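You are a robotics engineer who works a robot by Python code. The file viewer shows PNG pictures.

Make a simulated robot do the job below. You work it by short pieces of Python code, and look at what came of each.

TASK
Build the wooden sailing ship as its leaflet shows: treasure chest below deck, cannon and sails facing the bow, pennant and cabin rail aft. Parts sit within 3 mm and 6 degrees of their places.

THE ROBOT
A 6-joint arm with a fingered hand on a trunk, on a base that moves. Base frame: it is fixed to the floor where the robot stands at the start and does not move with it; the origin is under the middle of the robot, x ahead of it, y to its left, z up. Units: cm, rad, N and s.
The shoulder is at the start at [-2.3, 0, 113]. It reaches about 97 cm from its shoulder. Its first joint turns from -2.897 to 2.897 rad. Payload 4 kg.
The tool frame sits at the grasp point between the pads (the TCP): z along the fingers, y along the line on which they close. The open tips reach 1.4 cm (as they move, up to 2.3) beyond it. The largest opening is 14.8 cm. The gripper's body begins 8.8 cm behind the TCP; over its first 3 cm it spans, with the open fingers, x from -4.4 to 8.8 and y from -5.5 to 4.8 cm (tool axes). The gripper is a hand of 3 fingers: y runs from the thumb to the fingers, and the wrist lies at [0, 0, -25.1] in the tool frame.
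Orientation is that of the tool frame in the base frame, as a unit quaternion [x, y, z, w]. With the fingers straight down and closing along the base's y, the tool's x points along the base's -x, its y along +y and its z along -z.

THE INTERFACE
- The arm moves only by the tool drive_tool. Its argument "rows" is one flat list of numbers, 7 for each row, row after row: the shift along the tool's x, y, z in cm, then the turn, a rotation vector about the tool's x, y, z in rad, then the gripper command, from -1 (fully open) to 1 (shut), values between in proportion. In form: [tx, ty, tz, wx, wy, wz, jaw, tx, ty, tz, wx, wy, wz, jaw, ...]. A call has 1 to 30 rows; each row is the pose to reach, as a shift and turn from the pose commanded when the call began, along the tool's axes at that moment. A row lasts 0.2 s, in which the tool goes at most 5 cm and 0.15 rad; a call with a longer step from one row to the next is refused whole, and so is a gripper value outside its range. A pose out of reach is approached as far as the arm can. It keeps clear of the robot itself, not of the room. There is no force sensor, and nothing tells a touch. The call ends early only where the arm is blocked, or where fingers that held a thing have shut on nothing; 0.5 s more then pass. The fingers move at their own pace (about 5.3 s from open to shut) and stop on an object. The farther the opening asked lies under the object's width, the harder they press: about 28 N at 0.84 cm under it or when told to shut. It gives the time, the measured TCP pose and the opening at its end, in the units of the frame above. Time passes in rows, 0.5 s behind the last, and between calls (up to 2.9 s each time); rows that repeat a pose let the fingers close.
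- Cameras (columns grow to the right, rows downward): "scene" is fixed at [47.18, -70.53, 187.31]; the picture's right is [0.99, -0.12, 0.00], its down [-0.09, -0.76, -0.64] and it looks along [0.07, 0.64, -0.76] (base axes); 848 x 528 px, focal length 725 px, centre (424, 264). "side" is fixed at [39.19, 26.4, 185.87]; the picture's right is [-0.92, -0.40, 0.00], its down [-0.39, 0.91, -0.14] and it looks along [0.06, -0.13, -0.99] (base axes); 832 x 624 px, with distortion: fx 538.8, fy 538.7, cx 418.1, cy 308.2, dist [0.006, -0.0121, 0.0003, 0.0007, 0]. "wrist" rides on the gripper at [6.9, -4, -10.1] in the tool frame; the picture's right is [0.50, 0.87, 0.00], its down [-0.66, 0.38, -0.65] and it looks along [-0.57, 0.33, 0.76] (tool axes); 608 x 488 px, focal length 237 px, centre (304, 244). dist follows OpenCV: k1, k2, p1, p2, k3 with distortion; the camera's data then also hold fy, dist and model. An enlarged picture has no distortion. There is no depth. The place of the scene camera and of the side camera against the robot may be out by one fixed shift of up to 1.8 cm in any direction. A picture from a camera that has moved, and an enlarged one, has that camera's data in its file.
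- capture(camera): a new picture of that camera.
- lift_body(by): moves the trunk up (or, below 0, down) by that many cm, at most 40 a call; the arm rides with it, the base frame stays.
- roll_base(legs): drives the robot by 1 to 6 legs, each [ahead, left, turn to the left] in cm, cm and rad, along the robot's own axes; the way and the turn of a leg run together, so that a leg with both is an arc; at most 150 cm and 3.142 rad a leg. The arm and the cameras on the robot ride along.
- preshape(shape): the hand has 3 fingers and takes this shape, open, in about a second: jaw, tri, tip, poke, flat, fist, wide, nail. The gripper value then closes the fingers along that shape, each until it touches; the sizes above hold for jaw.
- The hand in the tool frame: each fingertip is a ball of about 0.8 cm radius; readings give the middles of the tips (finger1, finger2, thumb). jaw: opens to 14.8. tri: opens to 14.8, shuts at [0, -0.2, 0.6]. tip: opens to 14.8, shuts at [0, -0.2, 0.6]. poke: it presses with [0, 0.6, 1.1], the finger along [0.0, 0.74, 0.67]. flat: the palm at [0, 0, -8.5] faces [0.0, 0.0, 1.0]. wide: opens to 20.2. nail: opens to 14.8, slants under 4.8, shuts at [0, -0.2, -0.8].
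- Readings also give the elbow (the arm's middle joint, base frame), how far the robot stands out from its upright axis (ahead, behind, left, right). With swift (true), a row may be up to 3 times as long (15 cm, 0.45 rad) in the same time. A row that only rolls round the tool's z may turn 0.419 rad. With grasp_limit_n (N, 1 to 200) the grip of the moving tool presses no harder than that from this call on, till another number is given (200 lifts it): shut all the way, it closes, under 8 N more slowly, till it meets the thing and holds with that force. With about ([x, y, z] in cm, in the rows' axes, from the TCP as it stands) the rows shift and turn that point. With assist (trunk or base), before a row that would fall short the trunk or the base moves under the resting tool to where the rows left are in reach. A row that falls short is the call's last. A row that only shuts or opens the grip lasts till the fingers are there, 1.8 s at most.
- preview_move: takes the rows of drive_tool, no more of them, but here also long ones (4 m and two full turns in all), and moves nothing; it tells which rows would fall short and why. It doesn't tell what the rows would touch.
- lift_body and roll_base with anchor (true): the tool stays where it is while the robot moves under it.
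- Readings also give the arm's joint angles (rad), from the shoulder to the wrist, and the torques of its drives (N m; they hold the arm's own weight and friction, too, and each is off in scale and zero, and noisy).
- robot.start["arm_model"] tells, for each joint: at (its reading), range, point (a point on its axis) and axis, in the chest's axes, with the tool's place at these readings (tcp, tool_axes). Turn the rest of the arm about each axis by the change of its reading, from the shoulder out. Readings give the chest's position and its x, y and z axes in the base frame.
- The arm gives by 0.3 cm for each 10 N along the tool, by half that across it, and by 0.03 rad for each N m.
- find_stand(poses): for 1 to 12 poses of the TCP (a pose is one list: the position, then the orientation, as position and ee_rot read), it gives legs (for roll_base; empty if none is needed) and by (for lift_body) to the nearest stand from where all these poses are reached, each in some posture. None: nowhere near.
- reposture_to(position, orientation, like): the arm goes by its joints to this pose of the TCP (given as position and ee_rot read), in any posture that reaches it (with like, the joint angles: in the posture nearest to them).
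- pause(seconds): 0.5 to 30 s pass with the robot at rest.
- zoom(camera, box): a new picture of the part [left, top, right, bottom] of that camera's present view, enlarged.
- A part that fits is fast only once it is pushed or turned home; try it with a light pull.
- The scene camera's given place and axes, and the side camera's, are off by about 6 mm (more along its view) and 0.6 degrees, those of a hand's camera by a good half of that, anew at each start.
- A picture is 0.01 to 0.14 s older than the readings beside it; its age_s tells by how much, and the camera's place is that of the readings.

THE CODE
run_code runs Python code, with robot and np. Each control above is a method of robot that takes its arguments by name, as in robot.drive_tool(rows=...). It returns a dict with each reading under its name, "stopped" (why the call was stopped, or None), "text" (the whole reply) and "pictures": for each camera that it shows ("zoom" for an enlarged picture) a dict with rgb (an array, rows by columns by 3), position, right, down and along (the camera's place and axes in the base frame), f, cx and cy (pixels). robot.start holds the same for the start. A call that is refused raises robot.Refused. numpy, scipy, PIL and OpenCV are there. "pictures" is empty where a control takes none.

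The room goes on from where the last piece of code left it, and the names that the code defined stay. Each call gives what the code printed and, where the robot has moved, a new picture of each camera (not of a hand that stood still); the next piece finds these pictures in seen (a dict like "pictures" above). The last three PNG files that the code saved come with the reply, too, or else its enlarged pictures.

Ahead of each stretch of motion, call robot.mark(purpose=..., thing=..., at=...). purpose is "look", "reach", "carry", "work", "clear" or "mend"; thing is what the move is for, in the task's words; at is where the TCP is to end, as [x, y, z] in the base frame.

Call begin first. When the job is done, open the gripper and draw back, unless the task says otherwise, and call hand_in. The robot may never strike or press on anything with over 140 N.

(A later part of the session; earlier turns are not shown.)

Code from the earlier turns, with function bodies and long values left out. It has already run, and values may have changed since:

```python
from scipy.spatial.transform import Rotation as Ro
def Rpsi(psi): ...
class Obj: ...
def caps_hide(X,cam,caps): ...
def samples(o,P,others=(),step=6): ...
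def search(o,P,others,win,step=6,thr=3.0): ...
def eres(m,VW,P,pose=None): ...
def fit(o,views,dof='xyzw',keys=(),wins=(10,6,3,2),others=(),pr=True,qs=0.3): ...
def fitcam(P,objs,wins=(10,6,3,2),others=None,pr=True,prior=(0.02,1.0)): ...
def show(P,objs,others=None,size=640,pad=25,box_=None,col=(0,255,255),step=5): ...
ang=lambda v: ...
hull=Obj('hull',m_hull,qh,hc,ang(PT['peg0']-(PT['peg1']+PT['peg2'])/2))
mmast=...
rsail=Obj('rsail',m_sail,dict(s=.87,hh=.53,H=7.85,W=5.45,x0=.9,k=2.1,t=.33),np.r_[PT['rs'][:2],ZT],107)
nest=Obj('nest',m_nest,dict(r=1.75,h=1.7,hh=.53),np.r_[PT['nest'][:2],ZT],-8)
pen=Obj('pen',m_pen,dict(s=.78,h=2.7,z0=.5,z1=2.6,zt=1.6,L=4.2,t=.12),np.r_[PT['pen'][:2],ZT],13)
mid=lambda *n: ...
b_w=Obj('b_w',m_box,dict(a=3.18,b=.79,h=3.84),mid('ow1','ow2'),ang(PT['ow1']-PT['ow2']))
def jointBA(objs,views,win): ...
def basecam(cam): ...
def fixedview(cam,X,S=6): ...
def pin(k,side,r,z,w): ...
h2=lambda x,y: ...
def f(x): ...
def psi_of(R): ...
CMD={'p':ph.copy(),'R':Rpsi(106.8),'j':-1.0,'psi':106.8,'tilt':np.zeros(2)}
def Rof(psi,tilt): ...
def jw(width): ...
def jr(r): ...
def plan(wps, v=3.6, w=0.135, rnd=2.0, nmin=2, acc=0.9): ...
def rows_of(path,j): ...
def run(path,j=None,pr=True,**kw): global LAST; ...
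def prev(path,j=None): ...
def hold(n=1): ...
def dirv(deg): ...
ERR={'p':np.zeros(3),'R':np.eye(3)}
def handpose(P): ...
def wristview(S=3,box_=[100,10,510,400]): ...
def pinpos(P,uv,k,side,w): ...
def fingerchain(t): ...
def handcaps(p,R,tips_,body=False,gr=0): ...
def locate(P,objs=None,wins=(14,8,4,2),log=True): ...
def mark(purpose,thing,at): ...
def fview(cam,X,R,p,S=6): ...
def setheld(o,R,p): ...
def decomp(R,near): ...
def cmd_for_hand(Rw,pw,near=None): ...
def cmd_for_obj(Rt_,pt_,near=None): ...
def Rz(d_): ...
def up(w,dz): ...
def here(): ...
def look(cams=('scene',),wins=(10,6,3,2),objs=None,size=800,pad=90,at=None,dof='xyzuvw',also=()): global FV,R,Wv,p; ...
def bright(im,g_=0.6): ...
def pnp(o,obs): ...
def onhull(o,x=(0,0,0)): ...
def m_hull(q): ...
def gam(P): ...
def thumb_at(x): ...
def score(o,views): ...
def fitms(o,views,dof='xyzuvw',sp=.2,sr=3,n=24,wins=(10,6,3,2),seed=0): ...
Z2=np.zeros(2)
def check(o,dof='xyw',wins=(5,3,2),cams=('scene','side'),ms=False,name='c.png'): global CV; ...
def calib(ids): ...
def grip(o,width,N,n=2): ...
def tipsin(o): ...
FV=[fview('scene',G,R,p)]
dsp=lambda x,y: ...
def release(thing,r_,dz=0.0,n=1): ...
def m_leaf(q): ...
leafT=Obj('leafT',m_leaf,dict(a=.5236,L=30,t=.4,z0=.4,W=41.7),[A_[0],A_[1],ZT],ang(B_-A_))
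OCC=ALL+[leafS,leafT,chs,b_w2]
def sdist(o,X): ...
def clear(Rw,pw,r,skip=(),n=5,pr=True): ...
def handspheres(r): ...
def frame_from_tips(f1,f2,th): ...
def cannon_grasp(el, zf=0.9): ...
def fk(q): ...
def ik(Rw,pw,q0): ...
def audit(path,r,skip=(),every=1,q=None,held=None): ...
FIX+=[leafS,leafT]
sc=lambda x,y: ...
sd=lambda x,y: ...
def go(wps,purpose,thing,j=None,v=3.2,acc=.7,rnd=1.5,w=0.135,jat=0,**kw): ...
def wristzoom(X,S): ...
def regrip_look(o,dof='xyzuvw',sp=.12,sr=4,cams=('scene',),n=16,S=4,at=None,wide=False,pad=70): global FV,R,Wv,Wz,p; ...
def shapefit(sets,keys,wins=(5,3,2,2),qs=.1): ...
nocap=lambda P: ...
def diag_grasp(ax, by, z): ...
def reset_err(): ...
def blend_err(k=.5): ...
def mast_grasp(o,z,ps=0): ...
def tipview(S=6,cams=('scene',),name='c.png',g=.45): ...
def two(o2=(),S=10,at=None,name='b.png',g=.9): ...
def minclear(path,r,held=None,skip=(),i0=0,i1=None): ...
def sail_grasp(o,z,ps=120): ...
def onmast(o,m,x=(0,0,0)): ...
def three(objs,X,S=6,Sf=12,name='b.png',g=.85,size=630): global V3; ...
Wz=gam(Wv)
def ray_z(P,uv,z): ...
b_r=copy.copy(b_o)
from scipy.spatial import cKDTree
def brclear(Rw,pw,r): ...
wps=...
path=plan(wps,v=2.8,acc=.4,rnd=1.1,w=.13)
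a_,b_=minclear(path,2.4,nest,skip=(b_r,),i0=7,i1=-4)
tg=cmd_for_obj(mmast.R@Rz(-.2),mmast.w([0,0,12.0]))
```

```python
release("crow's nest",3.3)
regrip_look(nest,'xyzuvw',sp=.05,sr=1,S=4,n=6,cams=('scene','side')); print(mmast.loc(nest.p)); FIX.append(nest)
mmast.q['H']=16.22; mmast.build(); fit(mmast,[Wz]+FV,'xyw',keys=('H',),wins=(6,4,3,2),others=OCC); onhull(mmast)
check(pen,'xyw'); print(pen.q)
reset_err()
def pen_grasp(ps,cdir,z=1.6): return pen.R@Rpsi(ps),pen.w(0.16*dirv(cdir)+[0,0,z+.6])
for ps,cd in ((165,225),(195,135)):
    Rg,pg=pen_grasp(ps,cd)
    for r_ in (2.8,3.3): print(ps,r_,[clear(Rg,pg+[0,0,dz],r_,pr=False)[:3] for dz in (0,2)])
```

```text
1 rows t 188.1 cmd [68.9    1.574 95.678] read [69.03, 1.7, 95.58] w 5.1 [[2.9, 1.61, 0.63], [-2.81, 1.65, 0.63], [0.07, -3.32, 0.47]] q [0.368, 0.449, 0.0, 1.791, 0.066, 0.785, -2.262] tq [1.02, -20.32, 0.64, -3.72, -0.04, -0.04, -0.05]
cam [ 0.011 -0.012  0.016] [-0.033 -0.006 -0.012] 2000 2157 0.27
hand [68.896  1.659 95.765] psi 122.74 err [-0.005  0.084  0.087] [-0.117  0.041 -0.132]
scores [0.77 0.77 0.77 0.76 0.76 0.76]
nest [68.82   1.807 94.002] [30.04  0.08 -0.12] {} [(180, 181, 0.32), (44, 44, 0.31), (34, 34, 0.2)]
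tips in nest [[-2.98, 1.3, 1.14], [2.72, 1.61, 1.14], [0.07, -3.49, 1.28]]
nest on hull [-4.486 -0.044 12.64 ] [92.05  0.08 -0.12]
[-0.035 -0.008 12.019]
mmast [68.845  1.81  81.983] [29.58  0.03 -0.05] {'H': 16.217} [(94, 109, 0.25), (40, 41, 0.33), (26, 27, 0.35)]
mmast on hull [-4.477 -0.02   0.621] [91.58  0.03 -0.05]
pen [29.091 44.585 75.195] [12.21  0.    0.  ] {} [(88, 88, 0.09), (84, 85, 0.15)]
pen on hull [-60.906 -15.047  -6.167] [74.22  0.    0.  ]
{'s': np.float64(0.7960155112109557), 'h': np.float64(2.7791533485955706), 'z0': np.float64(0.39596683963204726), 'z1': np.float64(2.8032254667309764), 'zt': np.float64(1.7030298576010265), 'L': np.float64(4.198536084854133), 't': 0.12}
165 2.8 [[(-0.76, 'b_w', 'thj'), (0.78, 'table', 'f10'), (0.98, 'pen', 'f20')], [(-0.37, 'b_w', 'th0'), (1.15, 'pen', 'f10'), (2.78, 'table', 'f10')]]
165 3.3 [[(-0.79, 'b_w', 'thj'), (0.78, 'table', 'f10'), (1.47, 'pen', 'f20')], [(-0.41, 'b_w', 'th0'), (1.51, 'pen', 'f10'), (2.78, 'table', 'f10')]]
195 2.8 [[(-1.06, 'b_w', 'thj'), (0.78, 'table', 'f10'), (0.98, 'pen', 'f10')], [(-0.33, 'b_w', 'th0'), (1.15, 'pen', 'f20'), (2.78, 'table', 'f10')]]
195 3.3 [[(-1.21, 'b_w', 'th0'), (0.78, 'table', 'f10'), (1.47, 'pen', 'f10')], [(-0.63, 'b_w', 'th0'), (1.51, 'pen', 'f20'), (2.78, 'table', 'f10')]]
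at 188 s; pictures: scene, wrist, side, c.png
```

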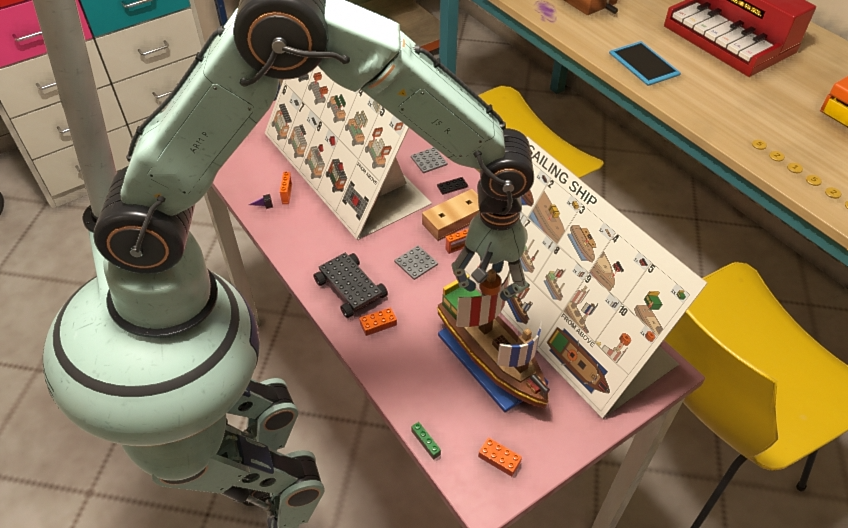

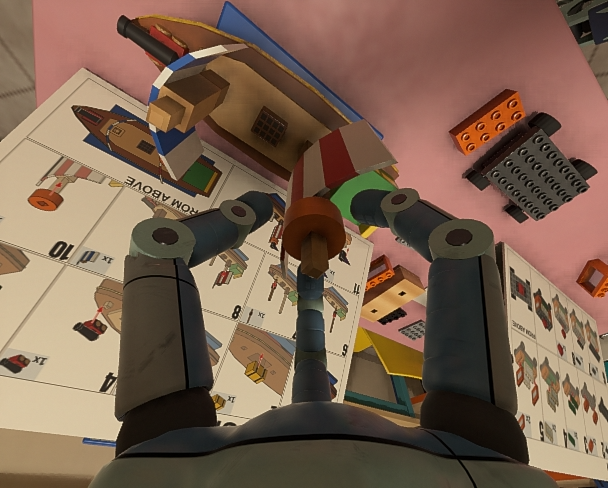

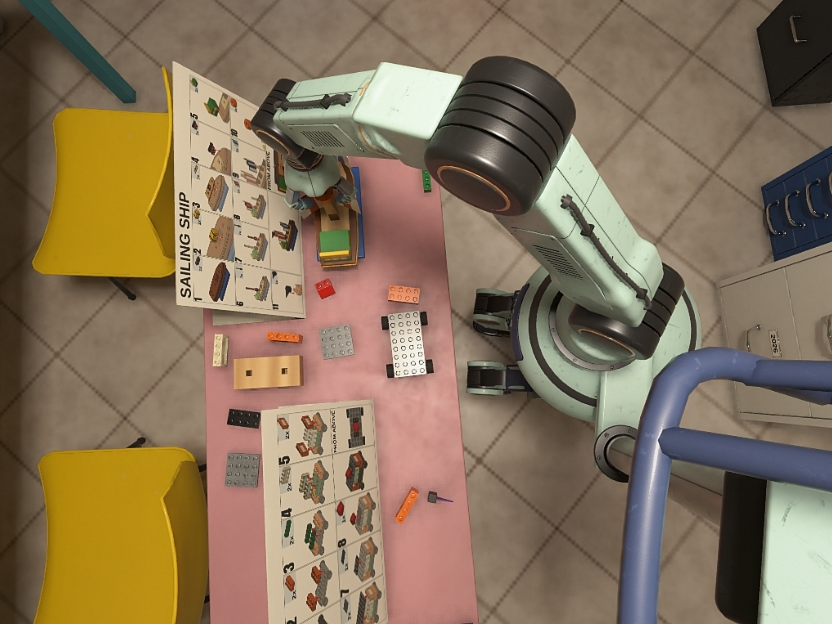

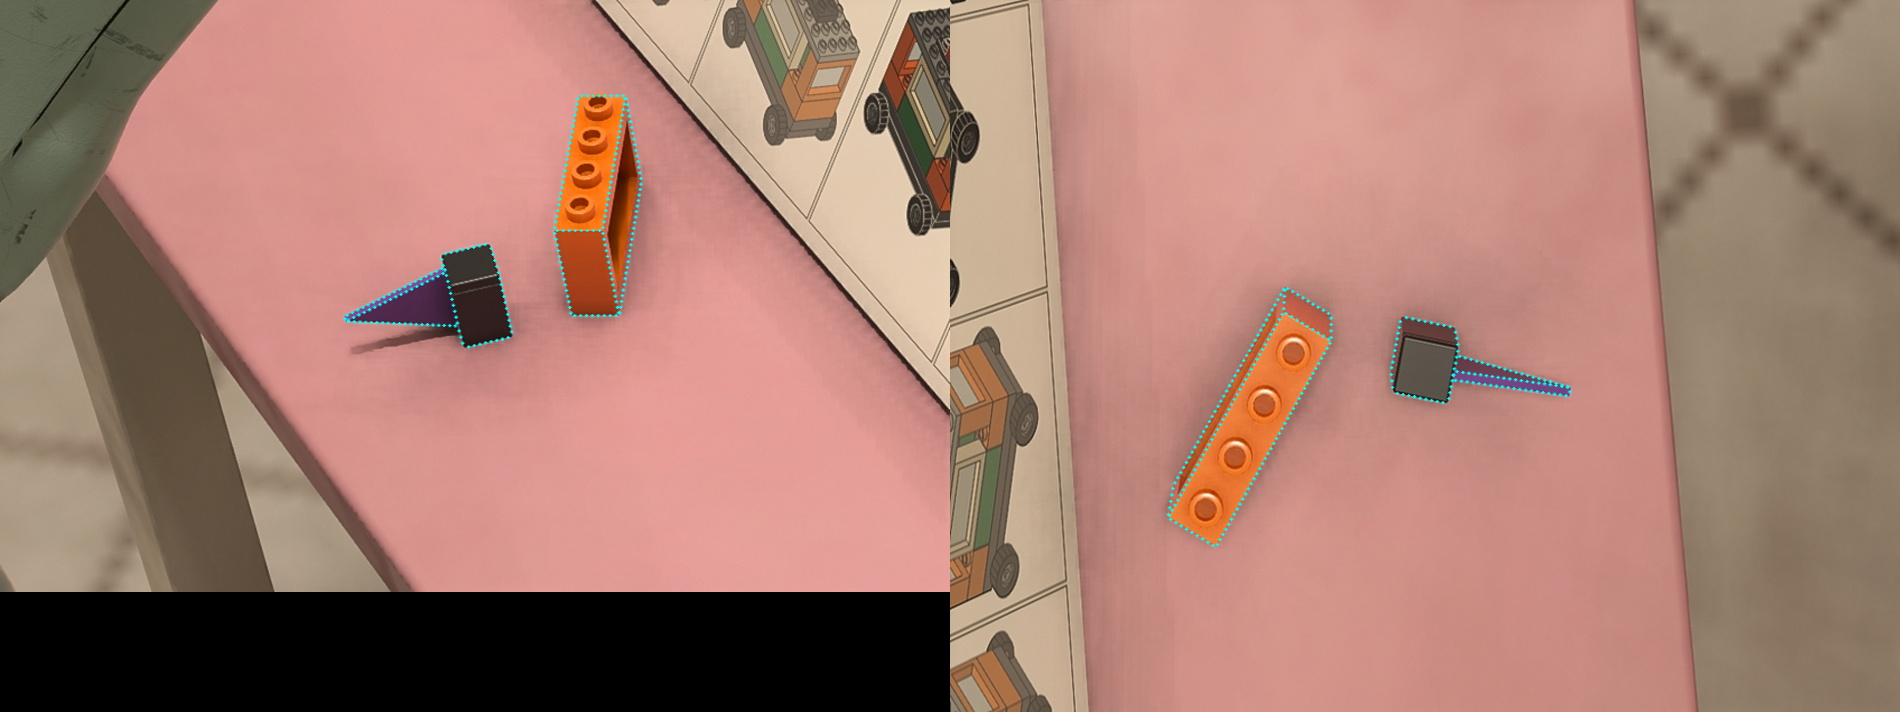

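```python
print(b_w.q,b_w.p,b_w.ypr()); a,b,h=b_w.q['a'],b_w.q['b'],b_w.q['h']; pts=[]
for x in np.linspace(-a,a,65):
    for y in np.linspace(-b,b,17):
        zt=h+(.46 if min(np.hypot(x-s_,y) for s_ in (-2.4,-.8,.8,2.4))<.5 else 0)
        pts+=[[x,y,z] for z in np.linspace(0,zt,30)]
kdw=cKDTree(b_w.w(np.array(pts))); print(pen.loc(b_w.w(np.array([[-a,-b,0],[-a,b,0],[a,b,0],[a,-b,0]]))).round(2))
def bwclear(Rw,pw,r):
    Cs,rs,nm=handspheres(r); d_=kdw.query(Cs@Rw.T+pw)[0]-rs; return round(float(d_.min()),2),nm[d_.argmin()]
def pen_grasp(ps,c,z,ta=0,td=0):
    Rt=Ro.from_rotvec(np.radians(ta)*dirv(td+90)).as_matrix(); return pen.R@Rt@Rpsi(ps),pen.w(np.r_[c,z]+Rt@[0,0,.6])
for z in (1.7,2.0):
  for ta,td in ((0,0),(6,180),(6,225),(6,270),(10,180),(10,225),(10,270)):
    Rg,pg=pen_grasp(150,[0,-.19],z,ta,td)
    print(z,ta,td,[min(bwclear(Rg,pg+[0,0,dz],2.6) for dz in (0,.5,1,1.5,2,3)),bwclear(Rg,pg,2.1),bwclear(Rg,pg,1.6)],min(clear(Rg,pg+[0,0,dz],2.6,skip=(b_w,),pr=False)[0] for dz in (0,.5,1,2)))
```

```text
{'a': np.float64(3.175930942962913), 'b': np.float64(0.7706896753779184), 'h': np.float64(3.8087778217538584)} [33.05  47.815 75.195] [-96.695   0.      0.   ]
[[ 4.85  5.57  0.  ]
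 [ 6.31  5.07  0.  ]
 [ 4.25 -0.93  0.  ]
 [ 2.79 -0.44  0.  ]]
1.7 0 0 [(0.2, 'thj'), (0.1, 'thj'), (0.04, 'thj')] (0.55, 'pen', 'f10')
1.7 6 180 [(0.29, 'thj'), (0.18, 'thj'), (0.19, 'thj')] (0.55, 'pen', 'f10')
1.7 6 225 [(0.37, 'th0'), (0.29, 'thj'), (0.25, 'thj')] (0.54, 'pen', 'f10')
1.7 6 270 [(0.36, 'th0'), (0.29, 'thj'), (0.21, 'thj')] (0.54, 'pen', 'f10')
1.7 10 180 [(0.38, 'th0'), (0.28, 'thj'), (0.33, 'thj')] (0.49, 'table', 'f10')
1.7 10 225 [(0.38, 'th0'), (0.43, 'thj'), (0.4, 'thj')] (0.44, 'table', 'f10')
1.7 10 270 [(0.35, 'th0'), (0.41, 'thj'), (0.33, 'thj')] (0.53, 'pen', 'f10')
2.0 0 0 [(0.22, 'thj'), (0.12, 'thj'), (0.06, 'thj')] (0.55, 'pen', 'f10')
2.0 6 180 [(0.37, 'th0'), (0.27, 'thj'), (0.26, 'thj')] (0.55, 'pen', 'f10')
2.0 6 225 [(0.37, 'th0'), (0.33, 'thj'), (0.28, 'thj')] (0.54, 'pen', 'f10')
2.0 6 270 [(0.36, 'th0'), (0.29, 'thj'), (0.21, 'thj')] (0.54, 'pen', 'f10')
2.0 10 180 [(0.38, 'th0'), (0.4, 'thj'), (0.43, 'thj')] (0.55, 'pen', 'f10')
2.0 10 225 [(0.38, 'th0'), (0.45, 'th0'), (0.44, 'thj')] (0.52, 'pen', 'f10')
2.0 10 270 [(0.35, 'th0'), (0.41, 'thj'), (0.33, 'thj')] (0.53, 'pen', 'f10')
at 188 s; pictures: none, as the robot has not moved
```

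```python
Rg,pg=pen_grasp(150,[-.03,-.25],1.8,7,250); tg=cmd_for_hand(Rg,pg,160); print(tg)
wps=[up(here(),5.8),(np.array([60.,11,102.]),130,tg[2]*.1),(np.array([42.,29,94.]),148,tg[2]*.6),(tg[0]+[1.5,-2.5,7.5],tg[1]-1,tg[2]),up(tg,4.5),tg]
path=plan(wps,v=3.8,acc=.45,rnd=1.2,w=.14); print(len(path)); audit(path,2.7,every=2); print(min(bwclear(Rof(w_[3],w_[4:]),w_[:3]+ERR['p'],2.6) for w_ in path))
a_,b_=minclear(path,3.3,i1=9); assert a_>.5 and len(path)<=30
go(wps,'reach','pennant',jr(2.6),v=3.8,acc=.45,rnd=1.2,w=.14,jat=9)
FIX.append(leafT)
regrip_look(pen,'xyw',sp=.05,sr=.6,S=4,n=4,cams=('scene',))
check(nest,'xyzuvw',name=None)
three([pen,b_w],pen.w([0,0,1.5]),S=3,Sf=8)
```

```text
(array([29.105, 44.172, 77.571]), np.float64(162.21393634747866), array([ 0.121, -0.017]))
28
0 [ 68.9   1.6  95.9 122.9] [ 0.37  0.45  1.79  0.07  0.79 -2.26] [(0.01, 'nest', 'f20'), (0.9, 'mmast', 'f20')] 
2 [ 68.9   1.6  97.7 122.9] [ 0.37  0.42  1.77  0.07  0.83 -2.26] [(0.49, 'nest', 'th0'), (0.9, 'mmast', 'f20')] 
4 [ 68.7   1.8 100.9 123.1] [ 0.37  0.36  1.76  0.06  0.9  -2.26] [(1.96, 'mmast', 'f20'), (3.7, 'nest', 'th0')] 
6 [ 65.4   5.3 101.7 125.7] [ 0.3   0.27  1.87  0.06  0.87 -2.23] [(2.44, 'mmast', 'th0'), (4.5, 'nest', 'th0')] 
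8 [ 60.6  10.4 101.9 129.6] [ 0.18  0.17  2.03  0.05  0.82 -2.17] [(6.11, 'nest', 'th0'), (7.64, 'mmast', 'th0')] 
10 [ 55.5  15.5 100.  134.5] [ 0.03  0.11  2.18  0.04  0.71 -2.12] [(10.83, 'nest', 'th1'), (12.39, 'mmast', 'th1')] 
12 [ 50.4  20.6  97.8 139.6] [-0.15  0.09  2.31  0.03  0.59 -2.03] [(13.3, 'leafT', 'f2j'), (14.94, 'hull', 'th0')] 
14 [ 45.4  25.6  95.5 144.6] [-0.35  0.11  2.39  0.    0.48 -1.89] [(11.62, 'leafT', 'f2j'), (15.32, 'chs', 'f10')] 
16 [ 40.5  30.6  92.9 149.7] [-0.55  0.19  2.42 -0.06  0.36 -1.71] [(11.26, 'pen', 'f20'), (11.95, 'leafT', 'th0')] 
18 [ 36.1  35.6  89.4 154.8] [-0.74  0.32  2.4  -0.2   0.24 -1.49] [(7.82, 'pen', 'f20'), (11.22, 'b_w', 'f20')] 
20 [ 31.9  40.2  86.1 159.7] [-0.9   0.45  2.34 -0.44  0.17 -1.18] [(5.21, 'pen', 'th0'), (6.21, 'b_w', 'f20')] 
22 [ 29.5  43.5  82.8 161.9] [-0.98  0.58  2.26 -0.69  0.13 -0.89] [(2.54, 'pen', 'th0'), (2.87, 'b_w', 'th0')] 
24 [ 29.1  44.2  79.6 162.2] [-0.98  0.68  2.23 -1.1   0.1  -0.47] [(0.44, 'b_w', 'th0'), (0.65, 'pen', 'f10')] 
26 [ 29.1  44.2  77.8 162.2] [-0.98  0.73  2.21 -1.48  0.09 -0.1 ] [(0.44, 'b_w', 'th0'), (0.65, 'pen', 'f10')] 
27 [ 29.1  44.2  77.6 162.2] [-0.98  0.74  2.21 -1.53  0.09 -0.05] [(0.44, 'b_w', 'th0'), (0.65, 'pen', 'f10')] 
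(0.43, 'th0')
[(0.6, 'nest', 'f20', 0), (0.6, 'nest', 'f20', 1), (0.6, 'nest', 'f20', 2)] []
28 rows t 194.0 cmd [29.105 44.172 77.571] read [29.26, 44.32, 77.54] w 3.65 [[2.23, 1.26, 0.58], [-2.28, 1.27, 0.65], [0.02, -2.63, 0.6]] q [-0.981, 0.738, 0.0, 2.206, -1.48, 0.084, -0.093] tq [-1.63, -20.55, 0.77, -1.04, -0.08, 0.0, -0.02]
cam [-0.252  0.24  -0.091] [-0.039  0.002  0.047] 219 217 0.12
hand [29.043 44.227 77.604] psi 162.19 err [-0.062  0.055  0.034] [-0.252  0.24  -0.091]
scores [0.81 0.81 0.81 0.81]
pen [29.085 44.588 75.195] [12.27  0.    0.  ] {} [(163, 163, 0.23), (5, 5, 0.15)]
tips in pen [[-2.3, -1.56, 1.61], [-0.05, 2.32, 2.06], [2.17, -1.61, 1.75]]
pen on hull [-60.912 -15.05   -6.167] [74.28  0.    0.  ]
nest [68.821  1.813 94.001] [29.43 -0.   -0.04] {} [(78, 80, 0.17), (74, 74, 0.21)]
nest on hull [-4.491 -0.04  12.639] [91.44 -0.   -0.04]
at 194 s; pictures: scene, wrist, side, b.png
```

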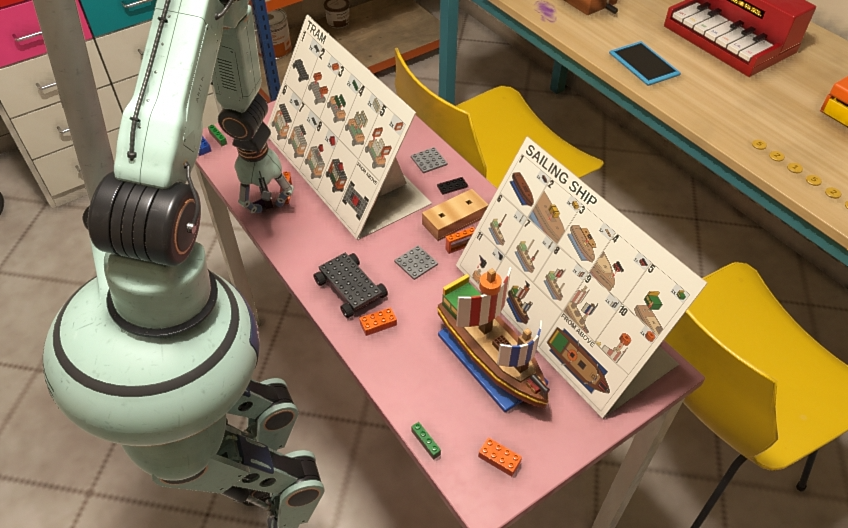

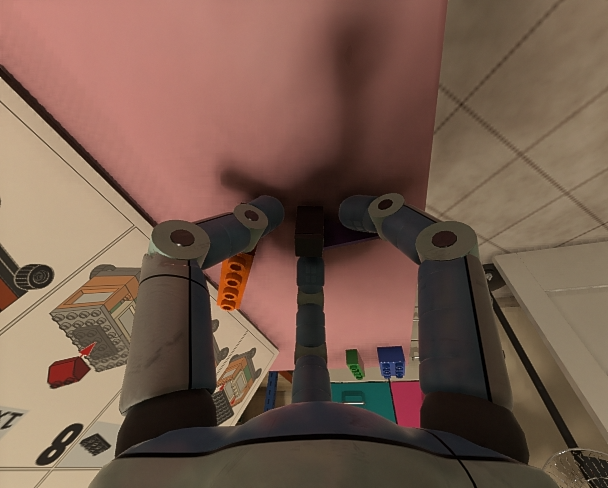

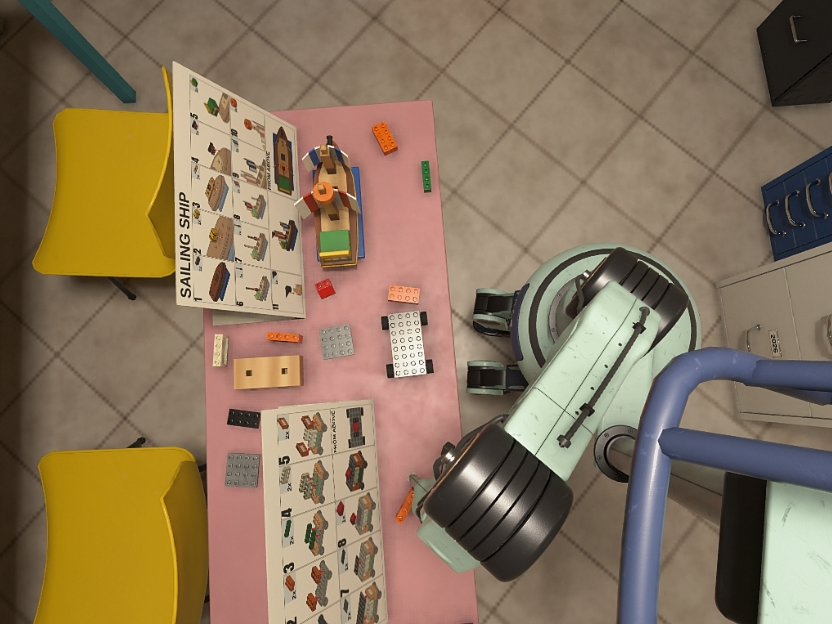

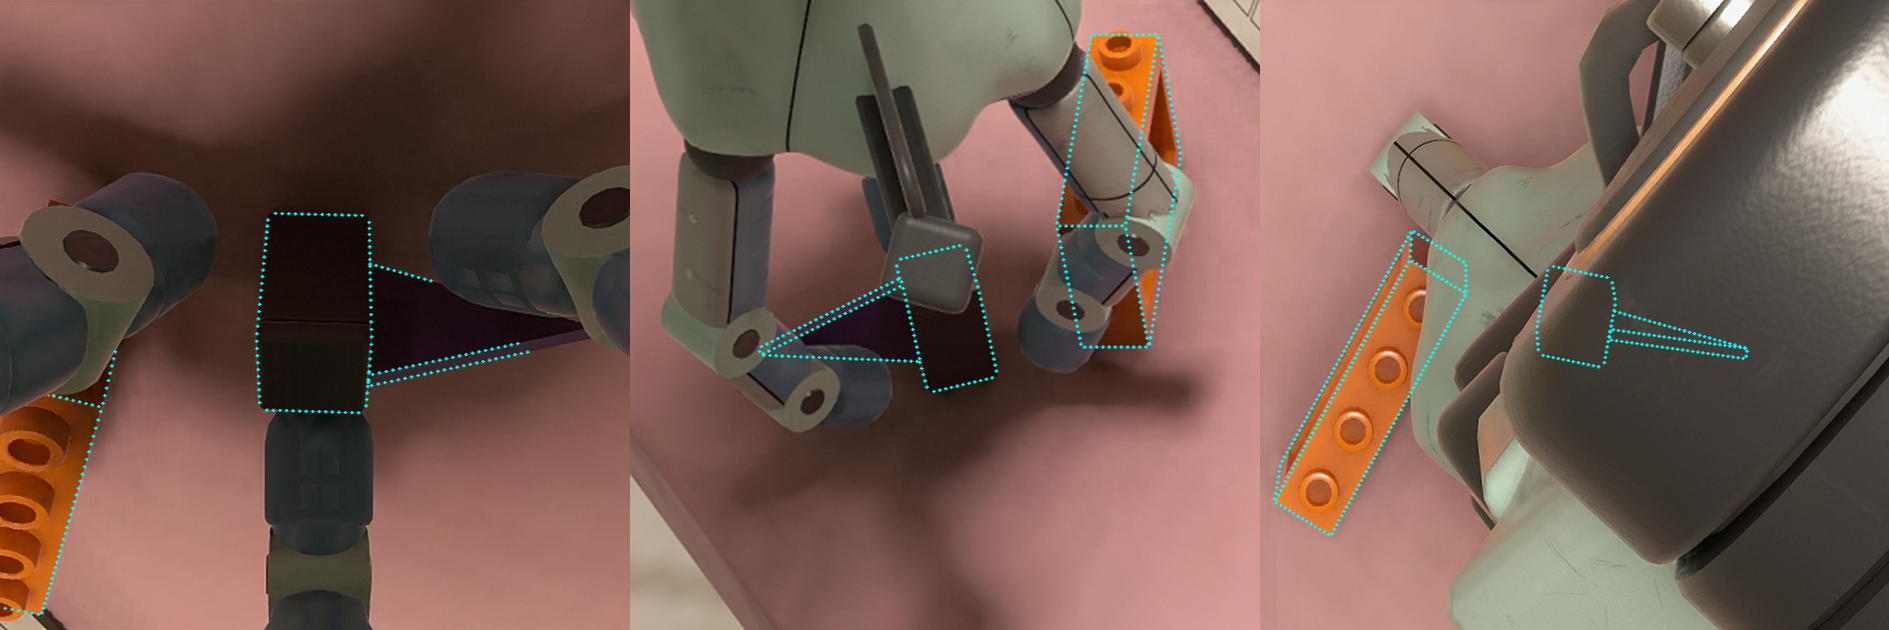

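```python
mark('reach','pennant',CMD['p'])
r_=grip(pen,1.4,5,n=3)
regrip_look(pen,'xyzuvw',sp=.1,sr=3,S=4,n=24,cams=('scene',))
three([pen,b_w],pen.w([0,0,1.5]),S=3,Sf=8,g=.6)
```

```text
in hand [-0.078  0.012  2.435] [-149.96    2.12   -6.38]
3 rows t 195.6 cmd [29.105 44.172 77.571] read [29.26, 44.31, 77.56] w 1.77 [[1.54, 0.91, 0.52], [-1.35, 0.63, 0.44], [-0.01, -1.27, 0.54]] q [-0.981, 0.738, 0.0, 2.206, -1.478, 0.084, -0.094] tq [-1.74, -20.23, 0.78, -1.47, -0.02, 0.01, -0.05]
cam [ 0.033 -0.088  0.009] [-0.013 -0.011  0.   ] 87 81 0.05
hand [29.043 44.221 77.607] psi 162.2 err [-0.062  0.049  0.037] [-0.219  0.153 -0.082]
scores [0.81 0.8  0.8  0.79 0.79 0.79 0.76 0.76]
pen [29.072 44.525 75.266] [ 2.7  -2.82  2.48] {} [(99, 101, 0.18), (1, 1, 0.39)]
in hand [-0.026  0.012  2.361] [-159.16   -1.68   -4.19]
tips in pen [[-1.34, -1.28, 1.79], [-0.05, 1.31, 2.02], [1.25, -0.6, 1.75]]
pen on hull [-60.862 -15.092  -6.096] [64.71 -2.82  2.48]
at 196 s; pictures: scene, wrist, side, b.png
```

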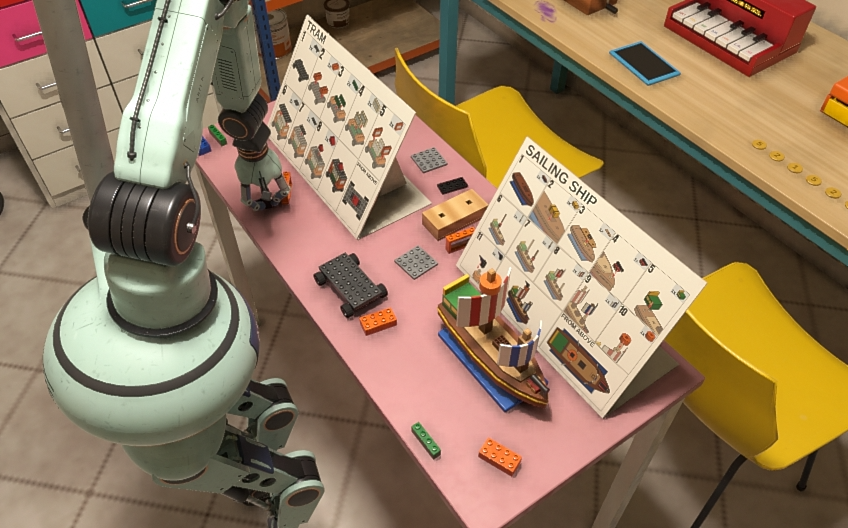

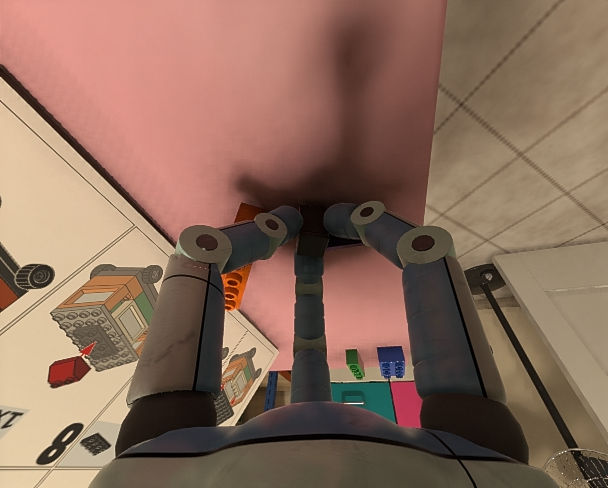

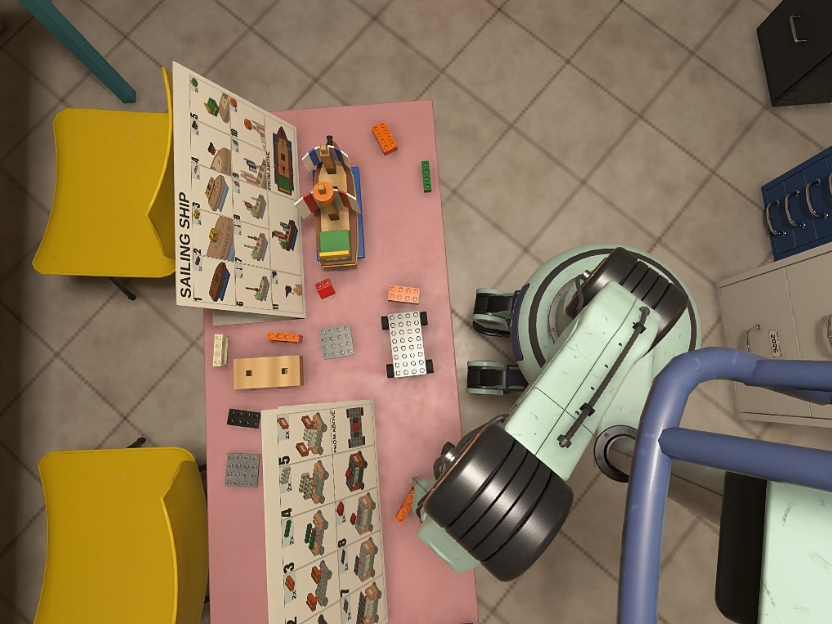

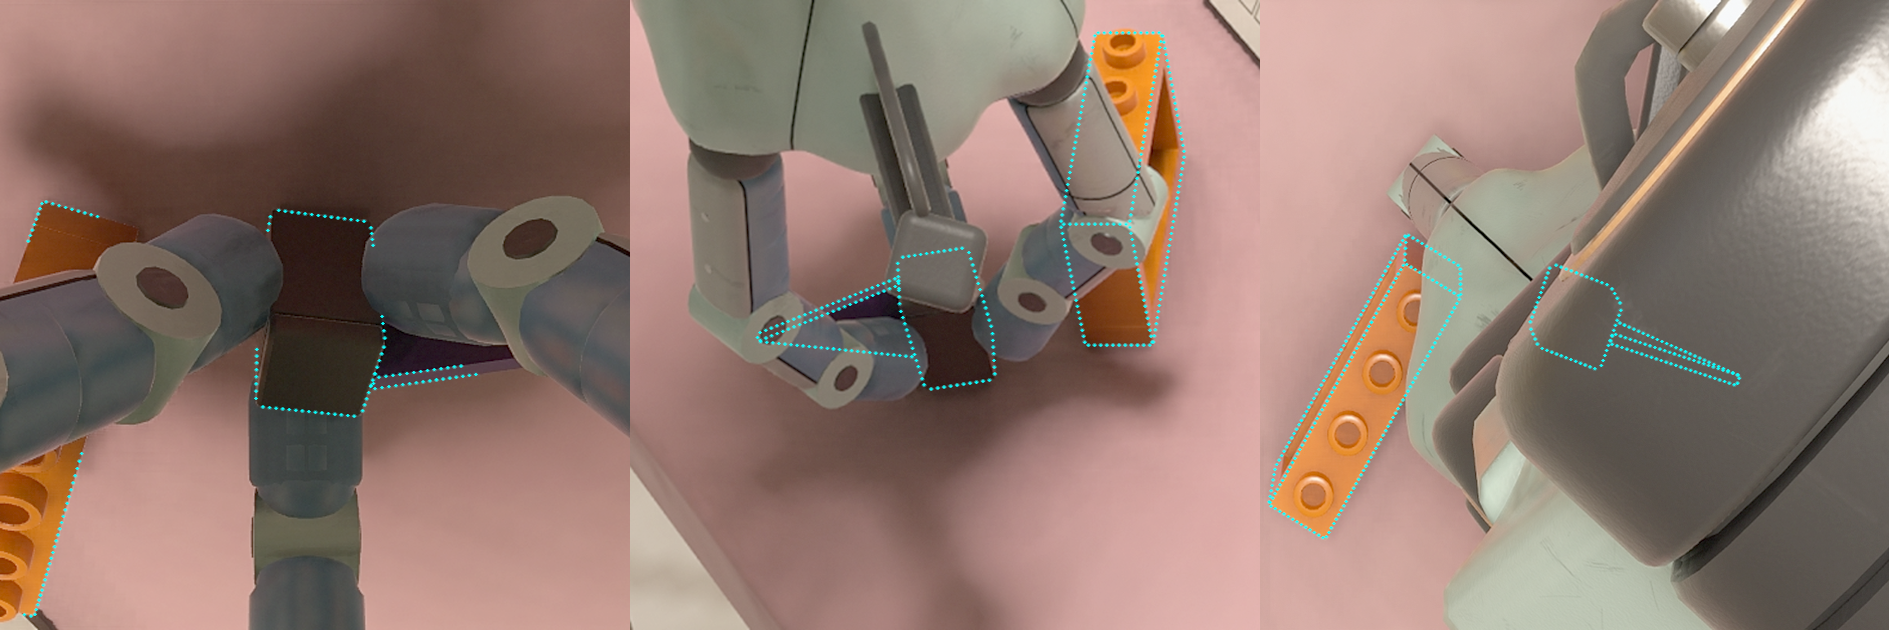

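```python
reset_err(); FIX[:]=[o for o in FIX if o.name not in ('leafS','leafT')]
tg=cmd_for_obj(mmast.R@Rz(-90.2),mmast.w([0,0,mmast.q['H']]),100); print(tg); t0=CMD['tilt'].copy()
wps=[(CMD['p']+[-.1,-.4,4.5],None),(np.array([33.,39,88]),156,t0*.8+tg[2]*.2),(np.array([48.,23.5,98]),132,t0*.4+tg[2]*.6),(tg[0]+[-4,4.5,3.2],tg[1]+6,tg[2]),(tg[0]+[-.3,.4,2.2],tg[1],tg[2]),up(tg,0.6)]
path=plan(wps,v=3.8,acc=.4,rnd=1.2,w=.14); print(len(path))
a_,b_=minclear(path,1.6,pen,i0=5,i1=-4); assert a_>1.5 and b_>1.3 and len(path)<=30
print(min(bwclear(Rof(w_[3],w_[4:]),w_[:3]+ERR['p'],1.4) for w_ in path))
go(wps,'carry','pennant',v=3.8,acc=.4,rnd=1.2,w=.14)
regrip_look(pen,'xyzuvw',sp=.1,sr=3,S=4,n=24,cams=('scene','side'),at=[0,0,1]); onmast(pen,mmast)
three([pen,mmast,nest],pen.p,S=5,g=.7)
```

```text
(array([ 68.705,   1.579, 100.531]), np.float64(98.60122847217056), array([ 0.06 , -0.049]))
28
[(3.27, 'mmast', 'th0', 23), (3.63, 'mmast', 'th0', 22), (4.08, 'b_w', 'f20', 5)] [(2.42, 'mmast', 23), (3.0, 'b_w', 5), (3.71, 'mmast', 22)]
(0.39, 'thj')
28 rows t 201.6 cmd [ 68.705   1.579 101.131] read [68.75, 1.64, 100.98] w 1.68 [[1.52, 0.79, 0.56], [-1.35, 0.78, 0.44], [0.02, -1.53, 0.64]] q [0.403, 0.335, 0.0, 1.81, 0.148, 0.84, -1.923] tq [1.06, -18.34, 0.75, -4.03, -0.02, -0.1, -0.11]
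cam [-0.344 -0.084 -0.065] [-0.135  0.063 -0.038] 1923 1971 0.22
hand [ 68.59    1.667 101.087] psi 98.62 err [-0.114  0.088 -0.044] [-0.344 -0.084 -0.065]
scores [0.79 0.79 0.79 0.79 0.79 0.79 0.79 0.79]
pen [68.703  1.788 98.755] [-59.51   0.62   0.43] {} [(103, 104, 0.18), (46, 46, 0.19), (65, 69, 0.33)]
in hand [ 0.007 -0.005  2.338] [-158.06   -0.58   -3.66]
tips in pen [[-1.28, -1.22, 1.72], [-0.2, 1.43, 2.0], [1.43, -0.69, 1.64]]
pen on hull [-4.524 -0.156 17.393] [2.5  0.62 0.43]
pen on mmast [-0.032 -0.143  0.555] [0.92 0.67 0.46]
at 202 s; pictures: scene, wrist, side, b.png
```

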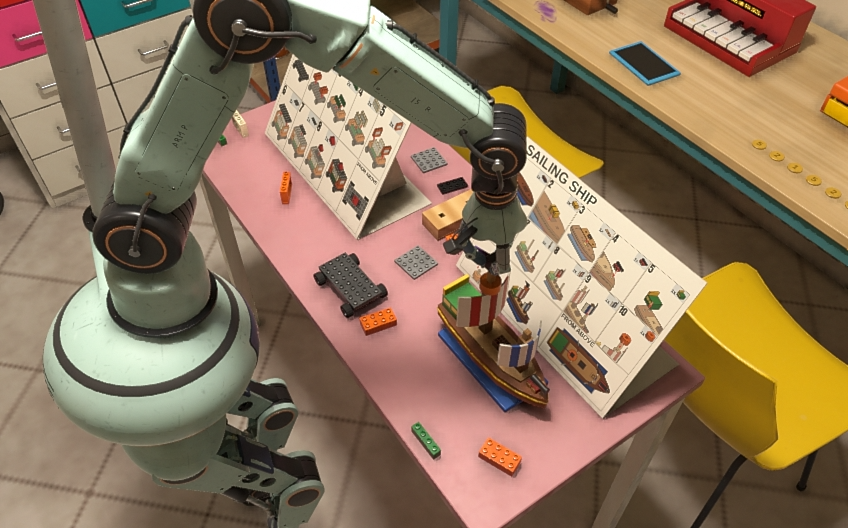

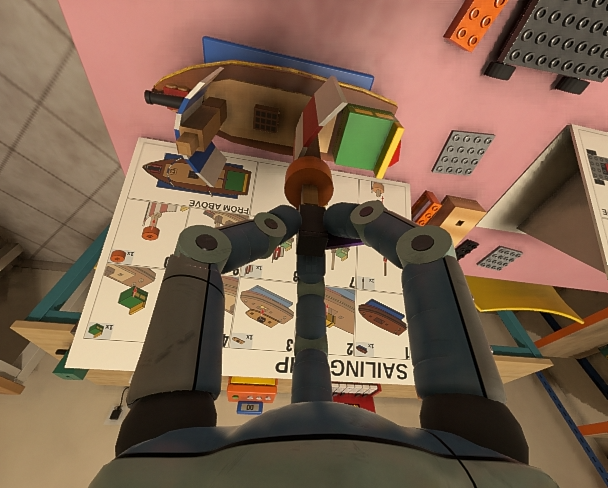

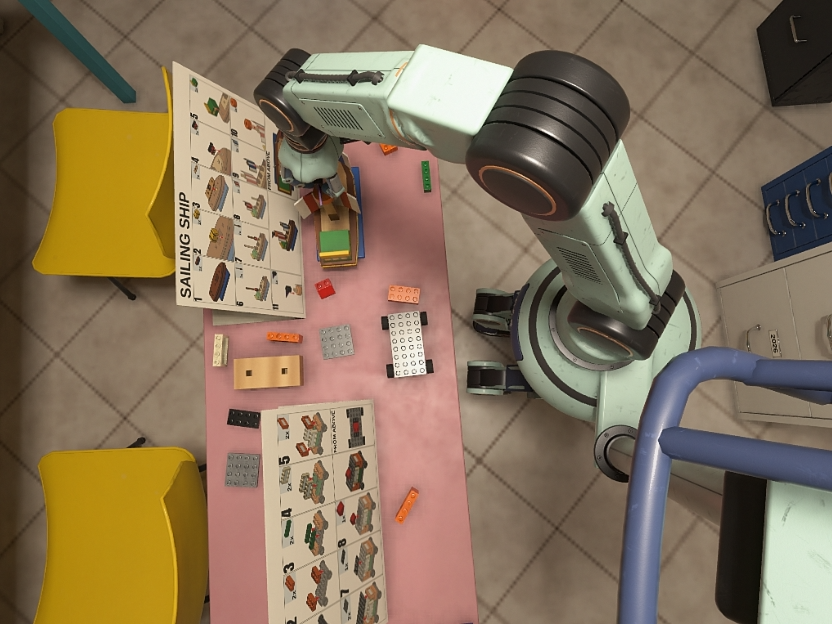

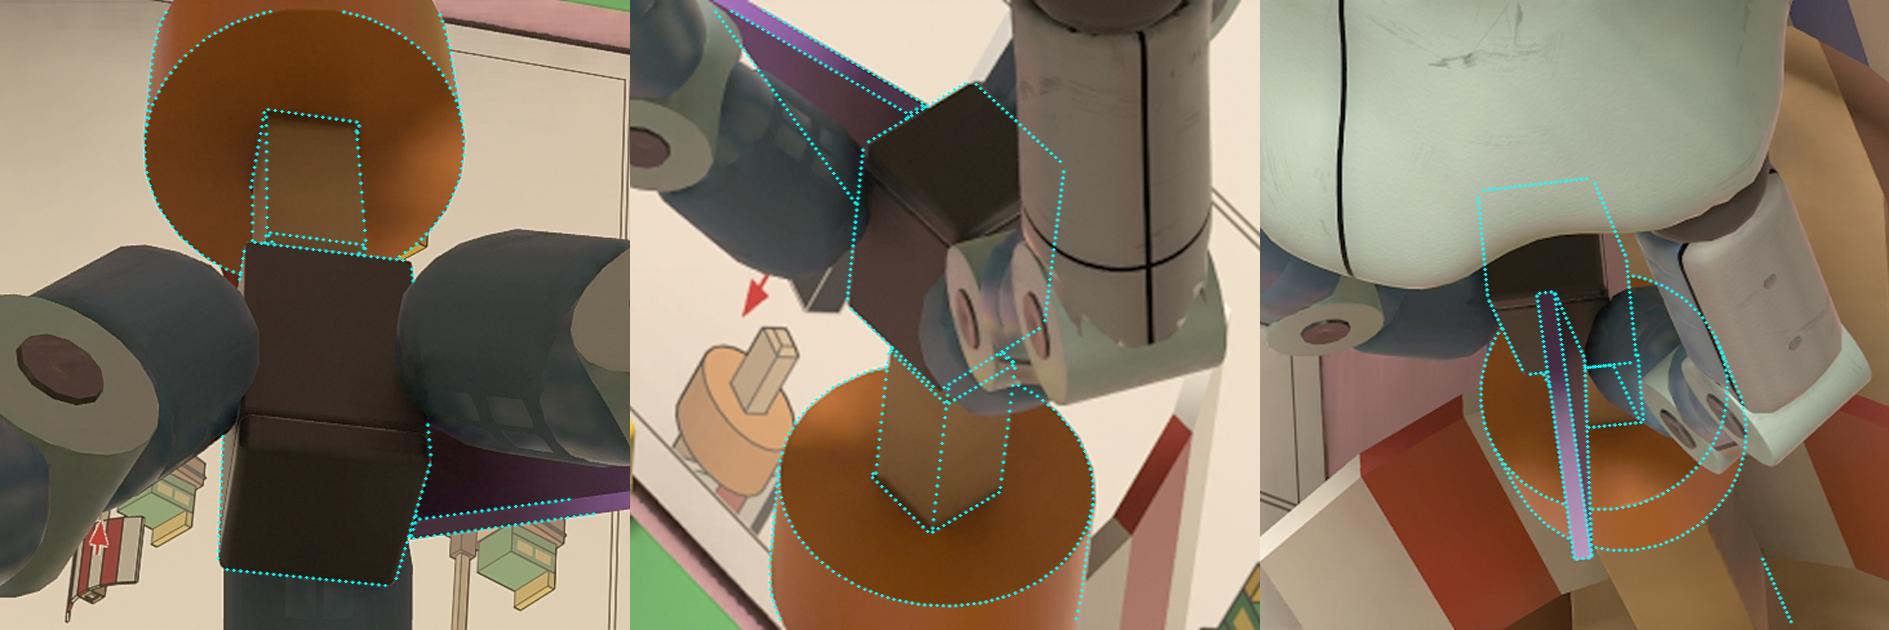

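```python
blend_err(.35)
tg=cmd_for_obj(mmast.R@Rz(-90.2),mmast.w([0,0,mmast.q['H']])); print(tg)
go([up(tg,.25),up(tg,-2.33)],'carry','pennant',v=.35,acc=.1,rnd=.05,w=.02)
regrip_look(pen,'xyzuvw',sp=.1,sr=3,S=4,n=24,cams=('scene','side'),at=[0,0,1]); onmast(pen,mmast); print(mmast.loc(pen.p))
three([pen,mmast,nest],pen.p,S=5,g=.7)
```

```text
(array([ 68.803,   1.649, 100.555]), np.float64(97.48817740155118), array([ 0.043, -0.05 ]))
13 rows t 204.3 cmd [68.803  1.649 98.225] read [69.04, 1.84, 98.12] w 1.7 [[1.52, 0.79, 0.56], [-1.35, 0.78, 0.44], [0.02, -1.53, 0.64]] q [0.393, 0.382, 0.0, 1.827, 0.141, 0.773, -1.901] tq [0.83, -19.61, 0.72, -3.75, -0.04, -0.11, -0.02]
cam [0.338 0.035 0.248] [ 0.099 -0.038  0.02 ] 1939 2022 0.32
hand [68.8    1.79  98.253] psi 97.75 err [-0.003  0.141  0.028] [ 0.115 -0.02   0.206]
scores [0.81 0.79 0.79 0.79 0.79 0.79 0.79 0.79]
pen [68.921  1.9   95.903] [-60.41   0.99  -0.09] {} [(106, 106, 0.19), (48, 49, 0.22), (59, 60, 0.29)]
in hand [-0.004  0.003  2.356] [-158.14    0.14   -3.85]
tips in pen [[-1.3, -1.24, 1.71], [-0.22, 1.41, 2.01], [1.41, -0.71, 1.68]]
pen on hull [-4.521  0.089 14.541] [ 1.59  0.99 -0.09]
pen on mmast [-0.029  0.101 -2.297] [ 0.01  1.04 -0.06]
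[ 0.103  0.028 13.92 ]
at 204 s; pictures: scene, wrist, side, b.png
```

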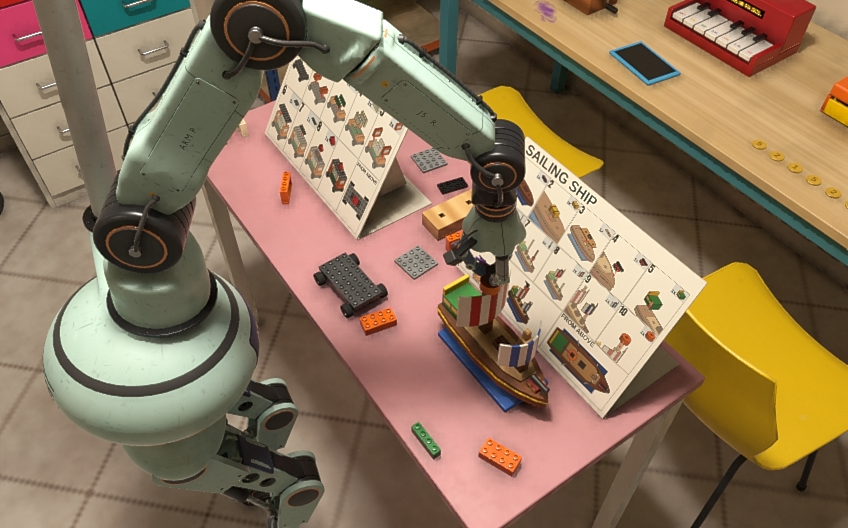

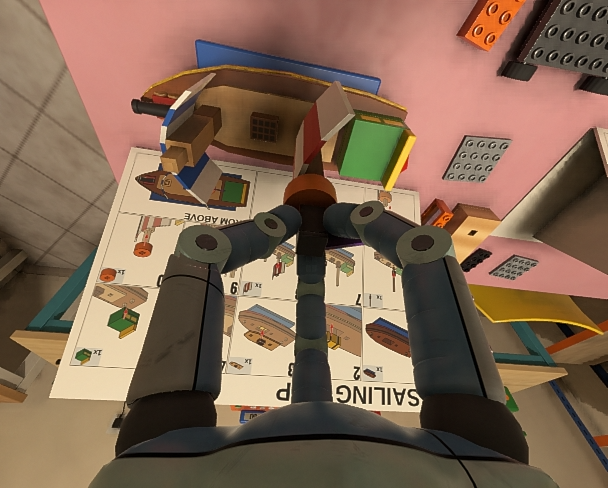

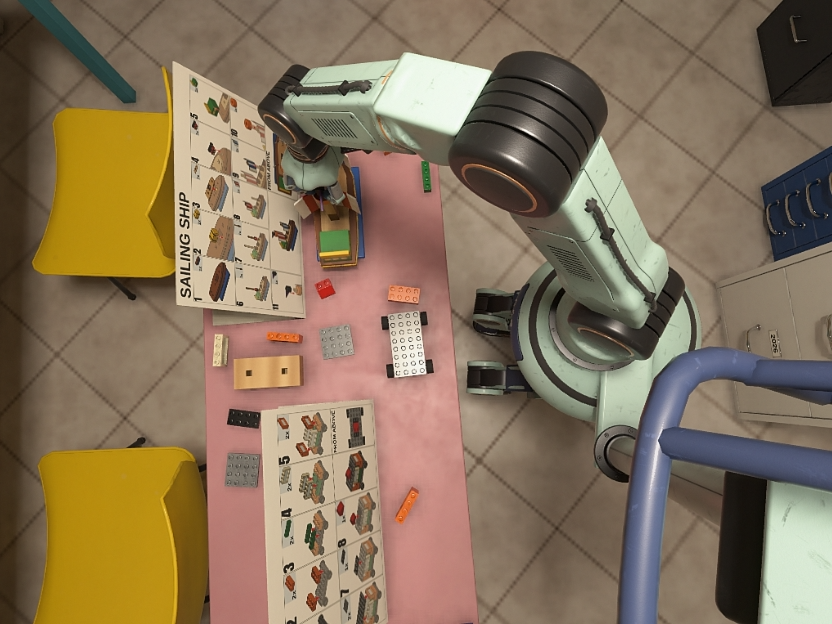

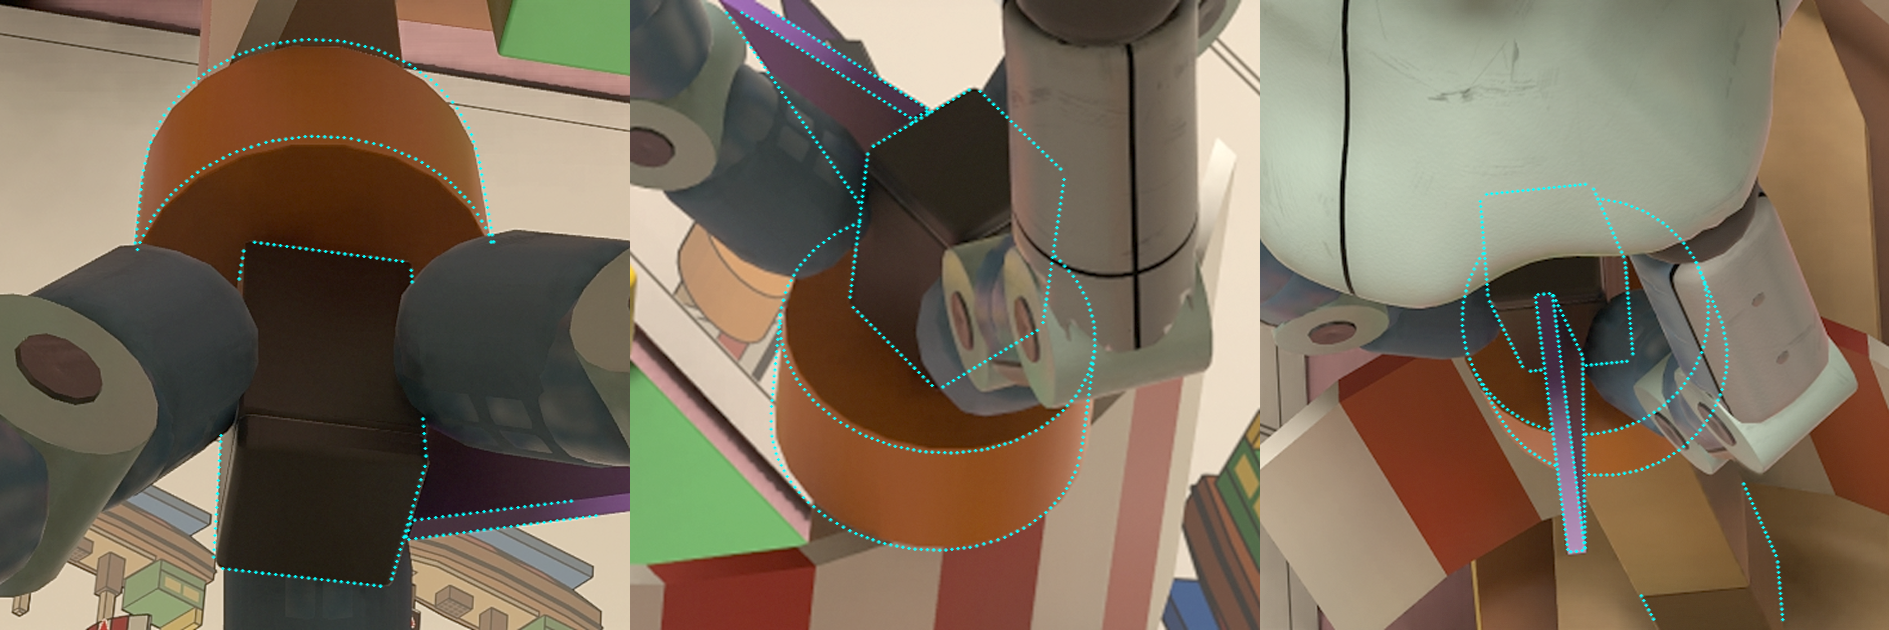

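```python
release('pennant',3.3)
regrip_look(pen,'xyzuvw',sp=.06,sr=1.5,S=4,n=12,cams=('scene','side'),at=[0,0,1]); onmast(pen,mmast); print(mmast.loc(pen.p))
three([pen,mmast,nest],pen.p,S=5,g=.7); reset_err()
wps=[up(here(),5.5),(np.array([62.,10,107.]),104,Z2),(np.array([48.,26,109.]),118,Z2)]
path=plan(wps,v=3.0,acc=.45,rnd=1.2); print(len(path)); minclear(path,3.3); minclear(path,8.0,i0=7)
```

```text
1 rows t 205.5 cmd [68.803  1.649 98.225] read [69.05, 1.84, 98.13] w 5.07 [[2.8, 1.56, 0.58], [-2.88, 1.67, 0.64], [-0.01, -3.29, 0.59]] q [0.393, 0.38, 0.0, 1.827, 0.141, 0.773, -1.901] tq [0.97, -19.33, 0.68, -3.92, -0.02, -0.05, -0.09]
cam [ 0.039 -0.041  0.025] [-0.003 -0.019 -0.   ] 1916 1961 0.34
hand [68.801  1.78  98.262] psi 97.78 err [-0.002  0.132  0.037] [ 0.154 -0.061  0.231]
scores [0.79 0.79 0.79 0.79 0.79 0.79 0.37 0.37]
pen [68.874  1.811 95.77 ] [-61.34  -0.04  -0.11] {} [(196, 201, 0.18), (81, 81, 0.33), (69, 70, 0.25)]
tips in pen [[-2.47, -2.1, 1.81], [-0.55, 3.24, 2.09], [3.06, -1.21, 1.77]]
pen on hull [-4.464  0.006 14.408] [ 0.66 -0.04 -0.11]
pen on mmast [ 0.028  0.018 -2.43 ] [-0.92  0.01 -0.08]
[ 0.019 -0.026 13.787]
20
[(1.15, 'nest', 'th0', 0), (1.19, 'pen', 'f10', 1), (1.19, 'pen', 'f10', 2)] []
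[(5.28, 'pen', 'th0', 7), (6.89, 'pen', 'th0', 8), (8.14, 'pen', 'th0', 9)] []
at 206 s; pictures: scene, wrist, side, b.png
```

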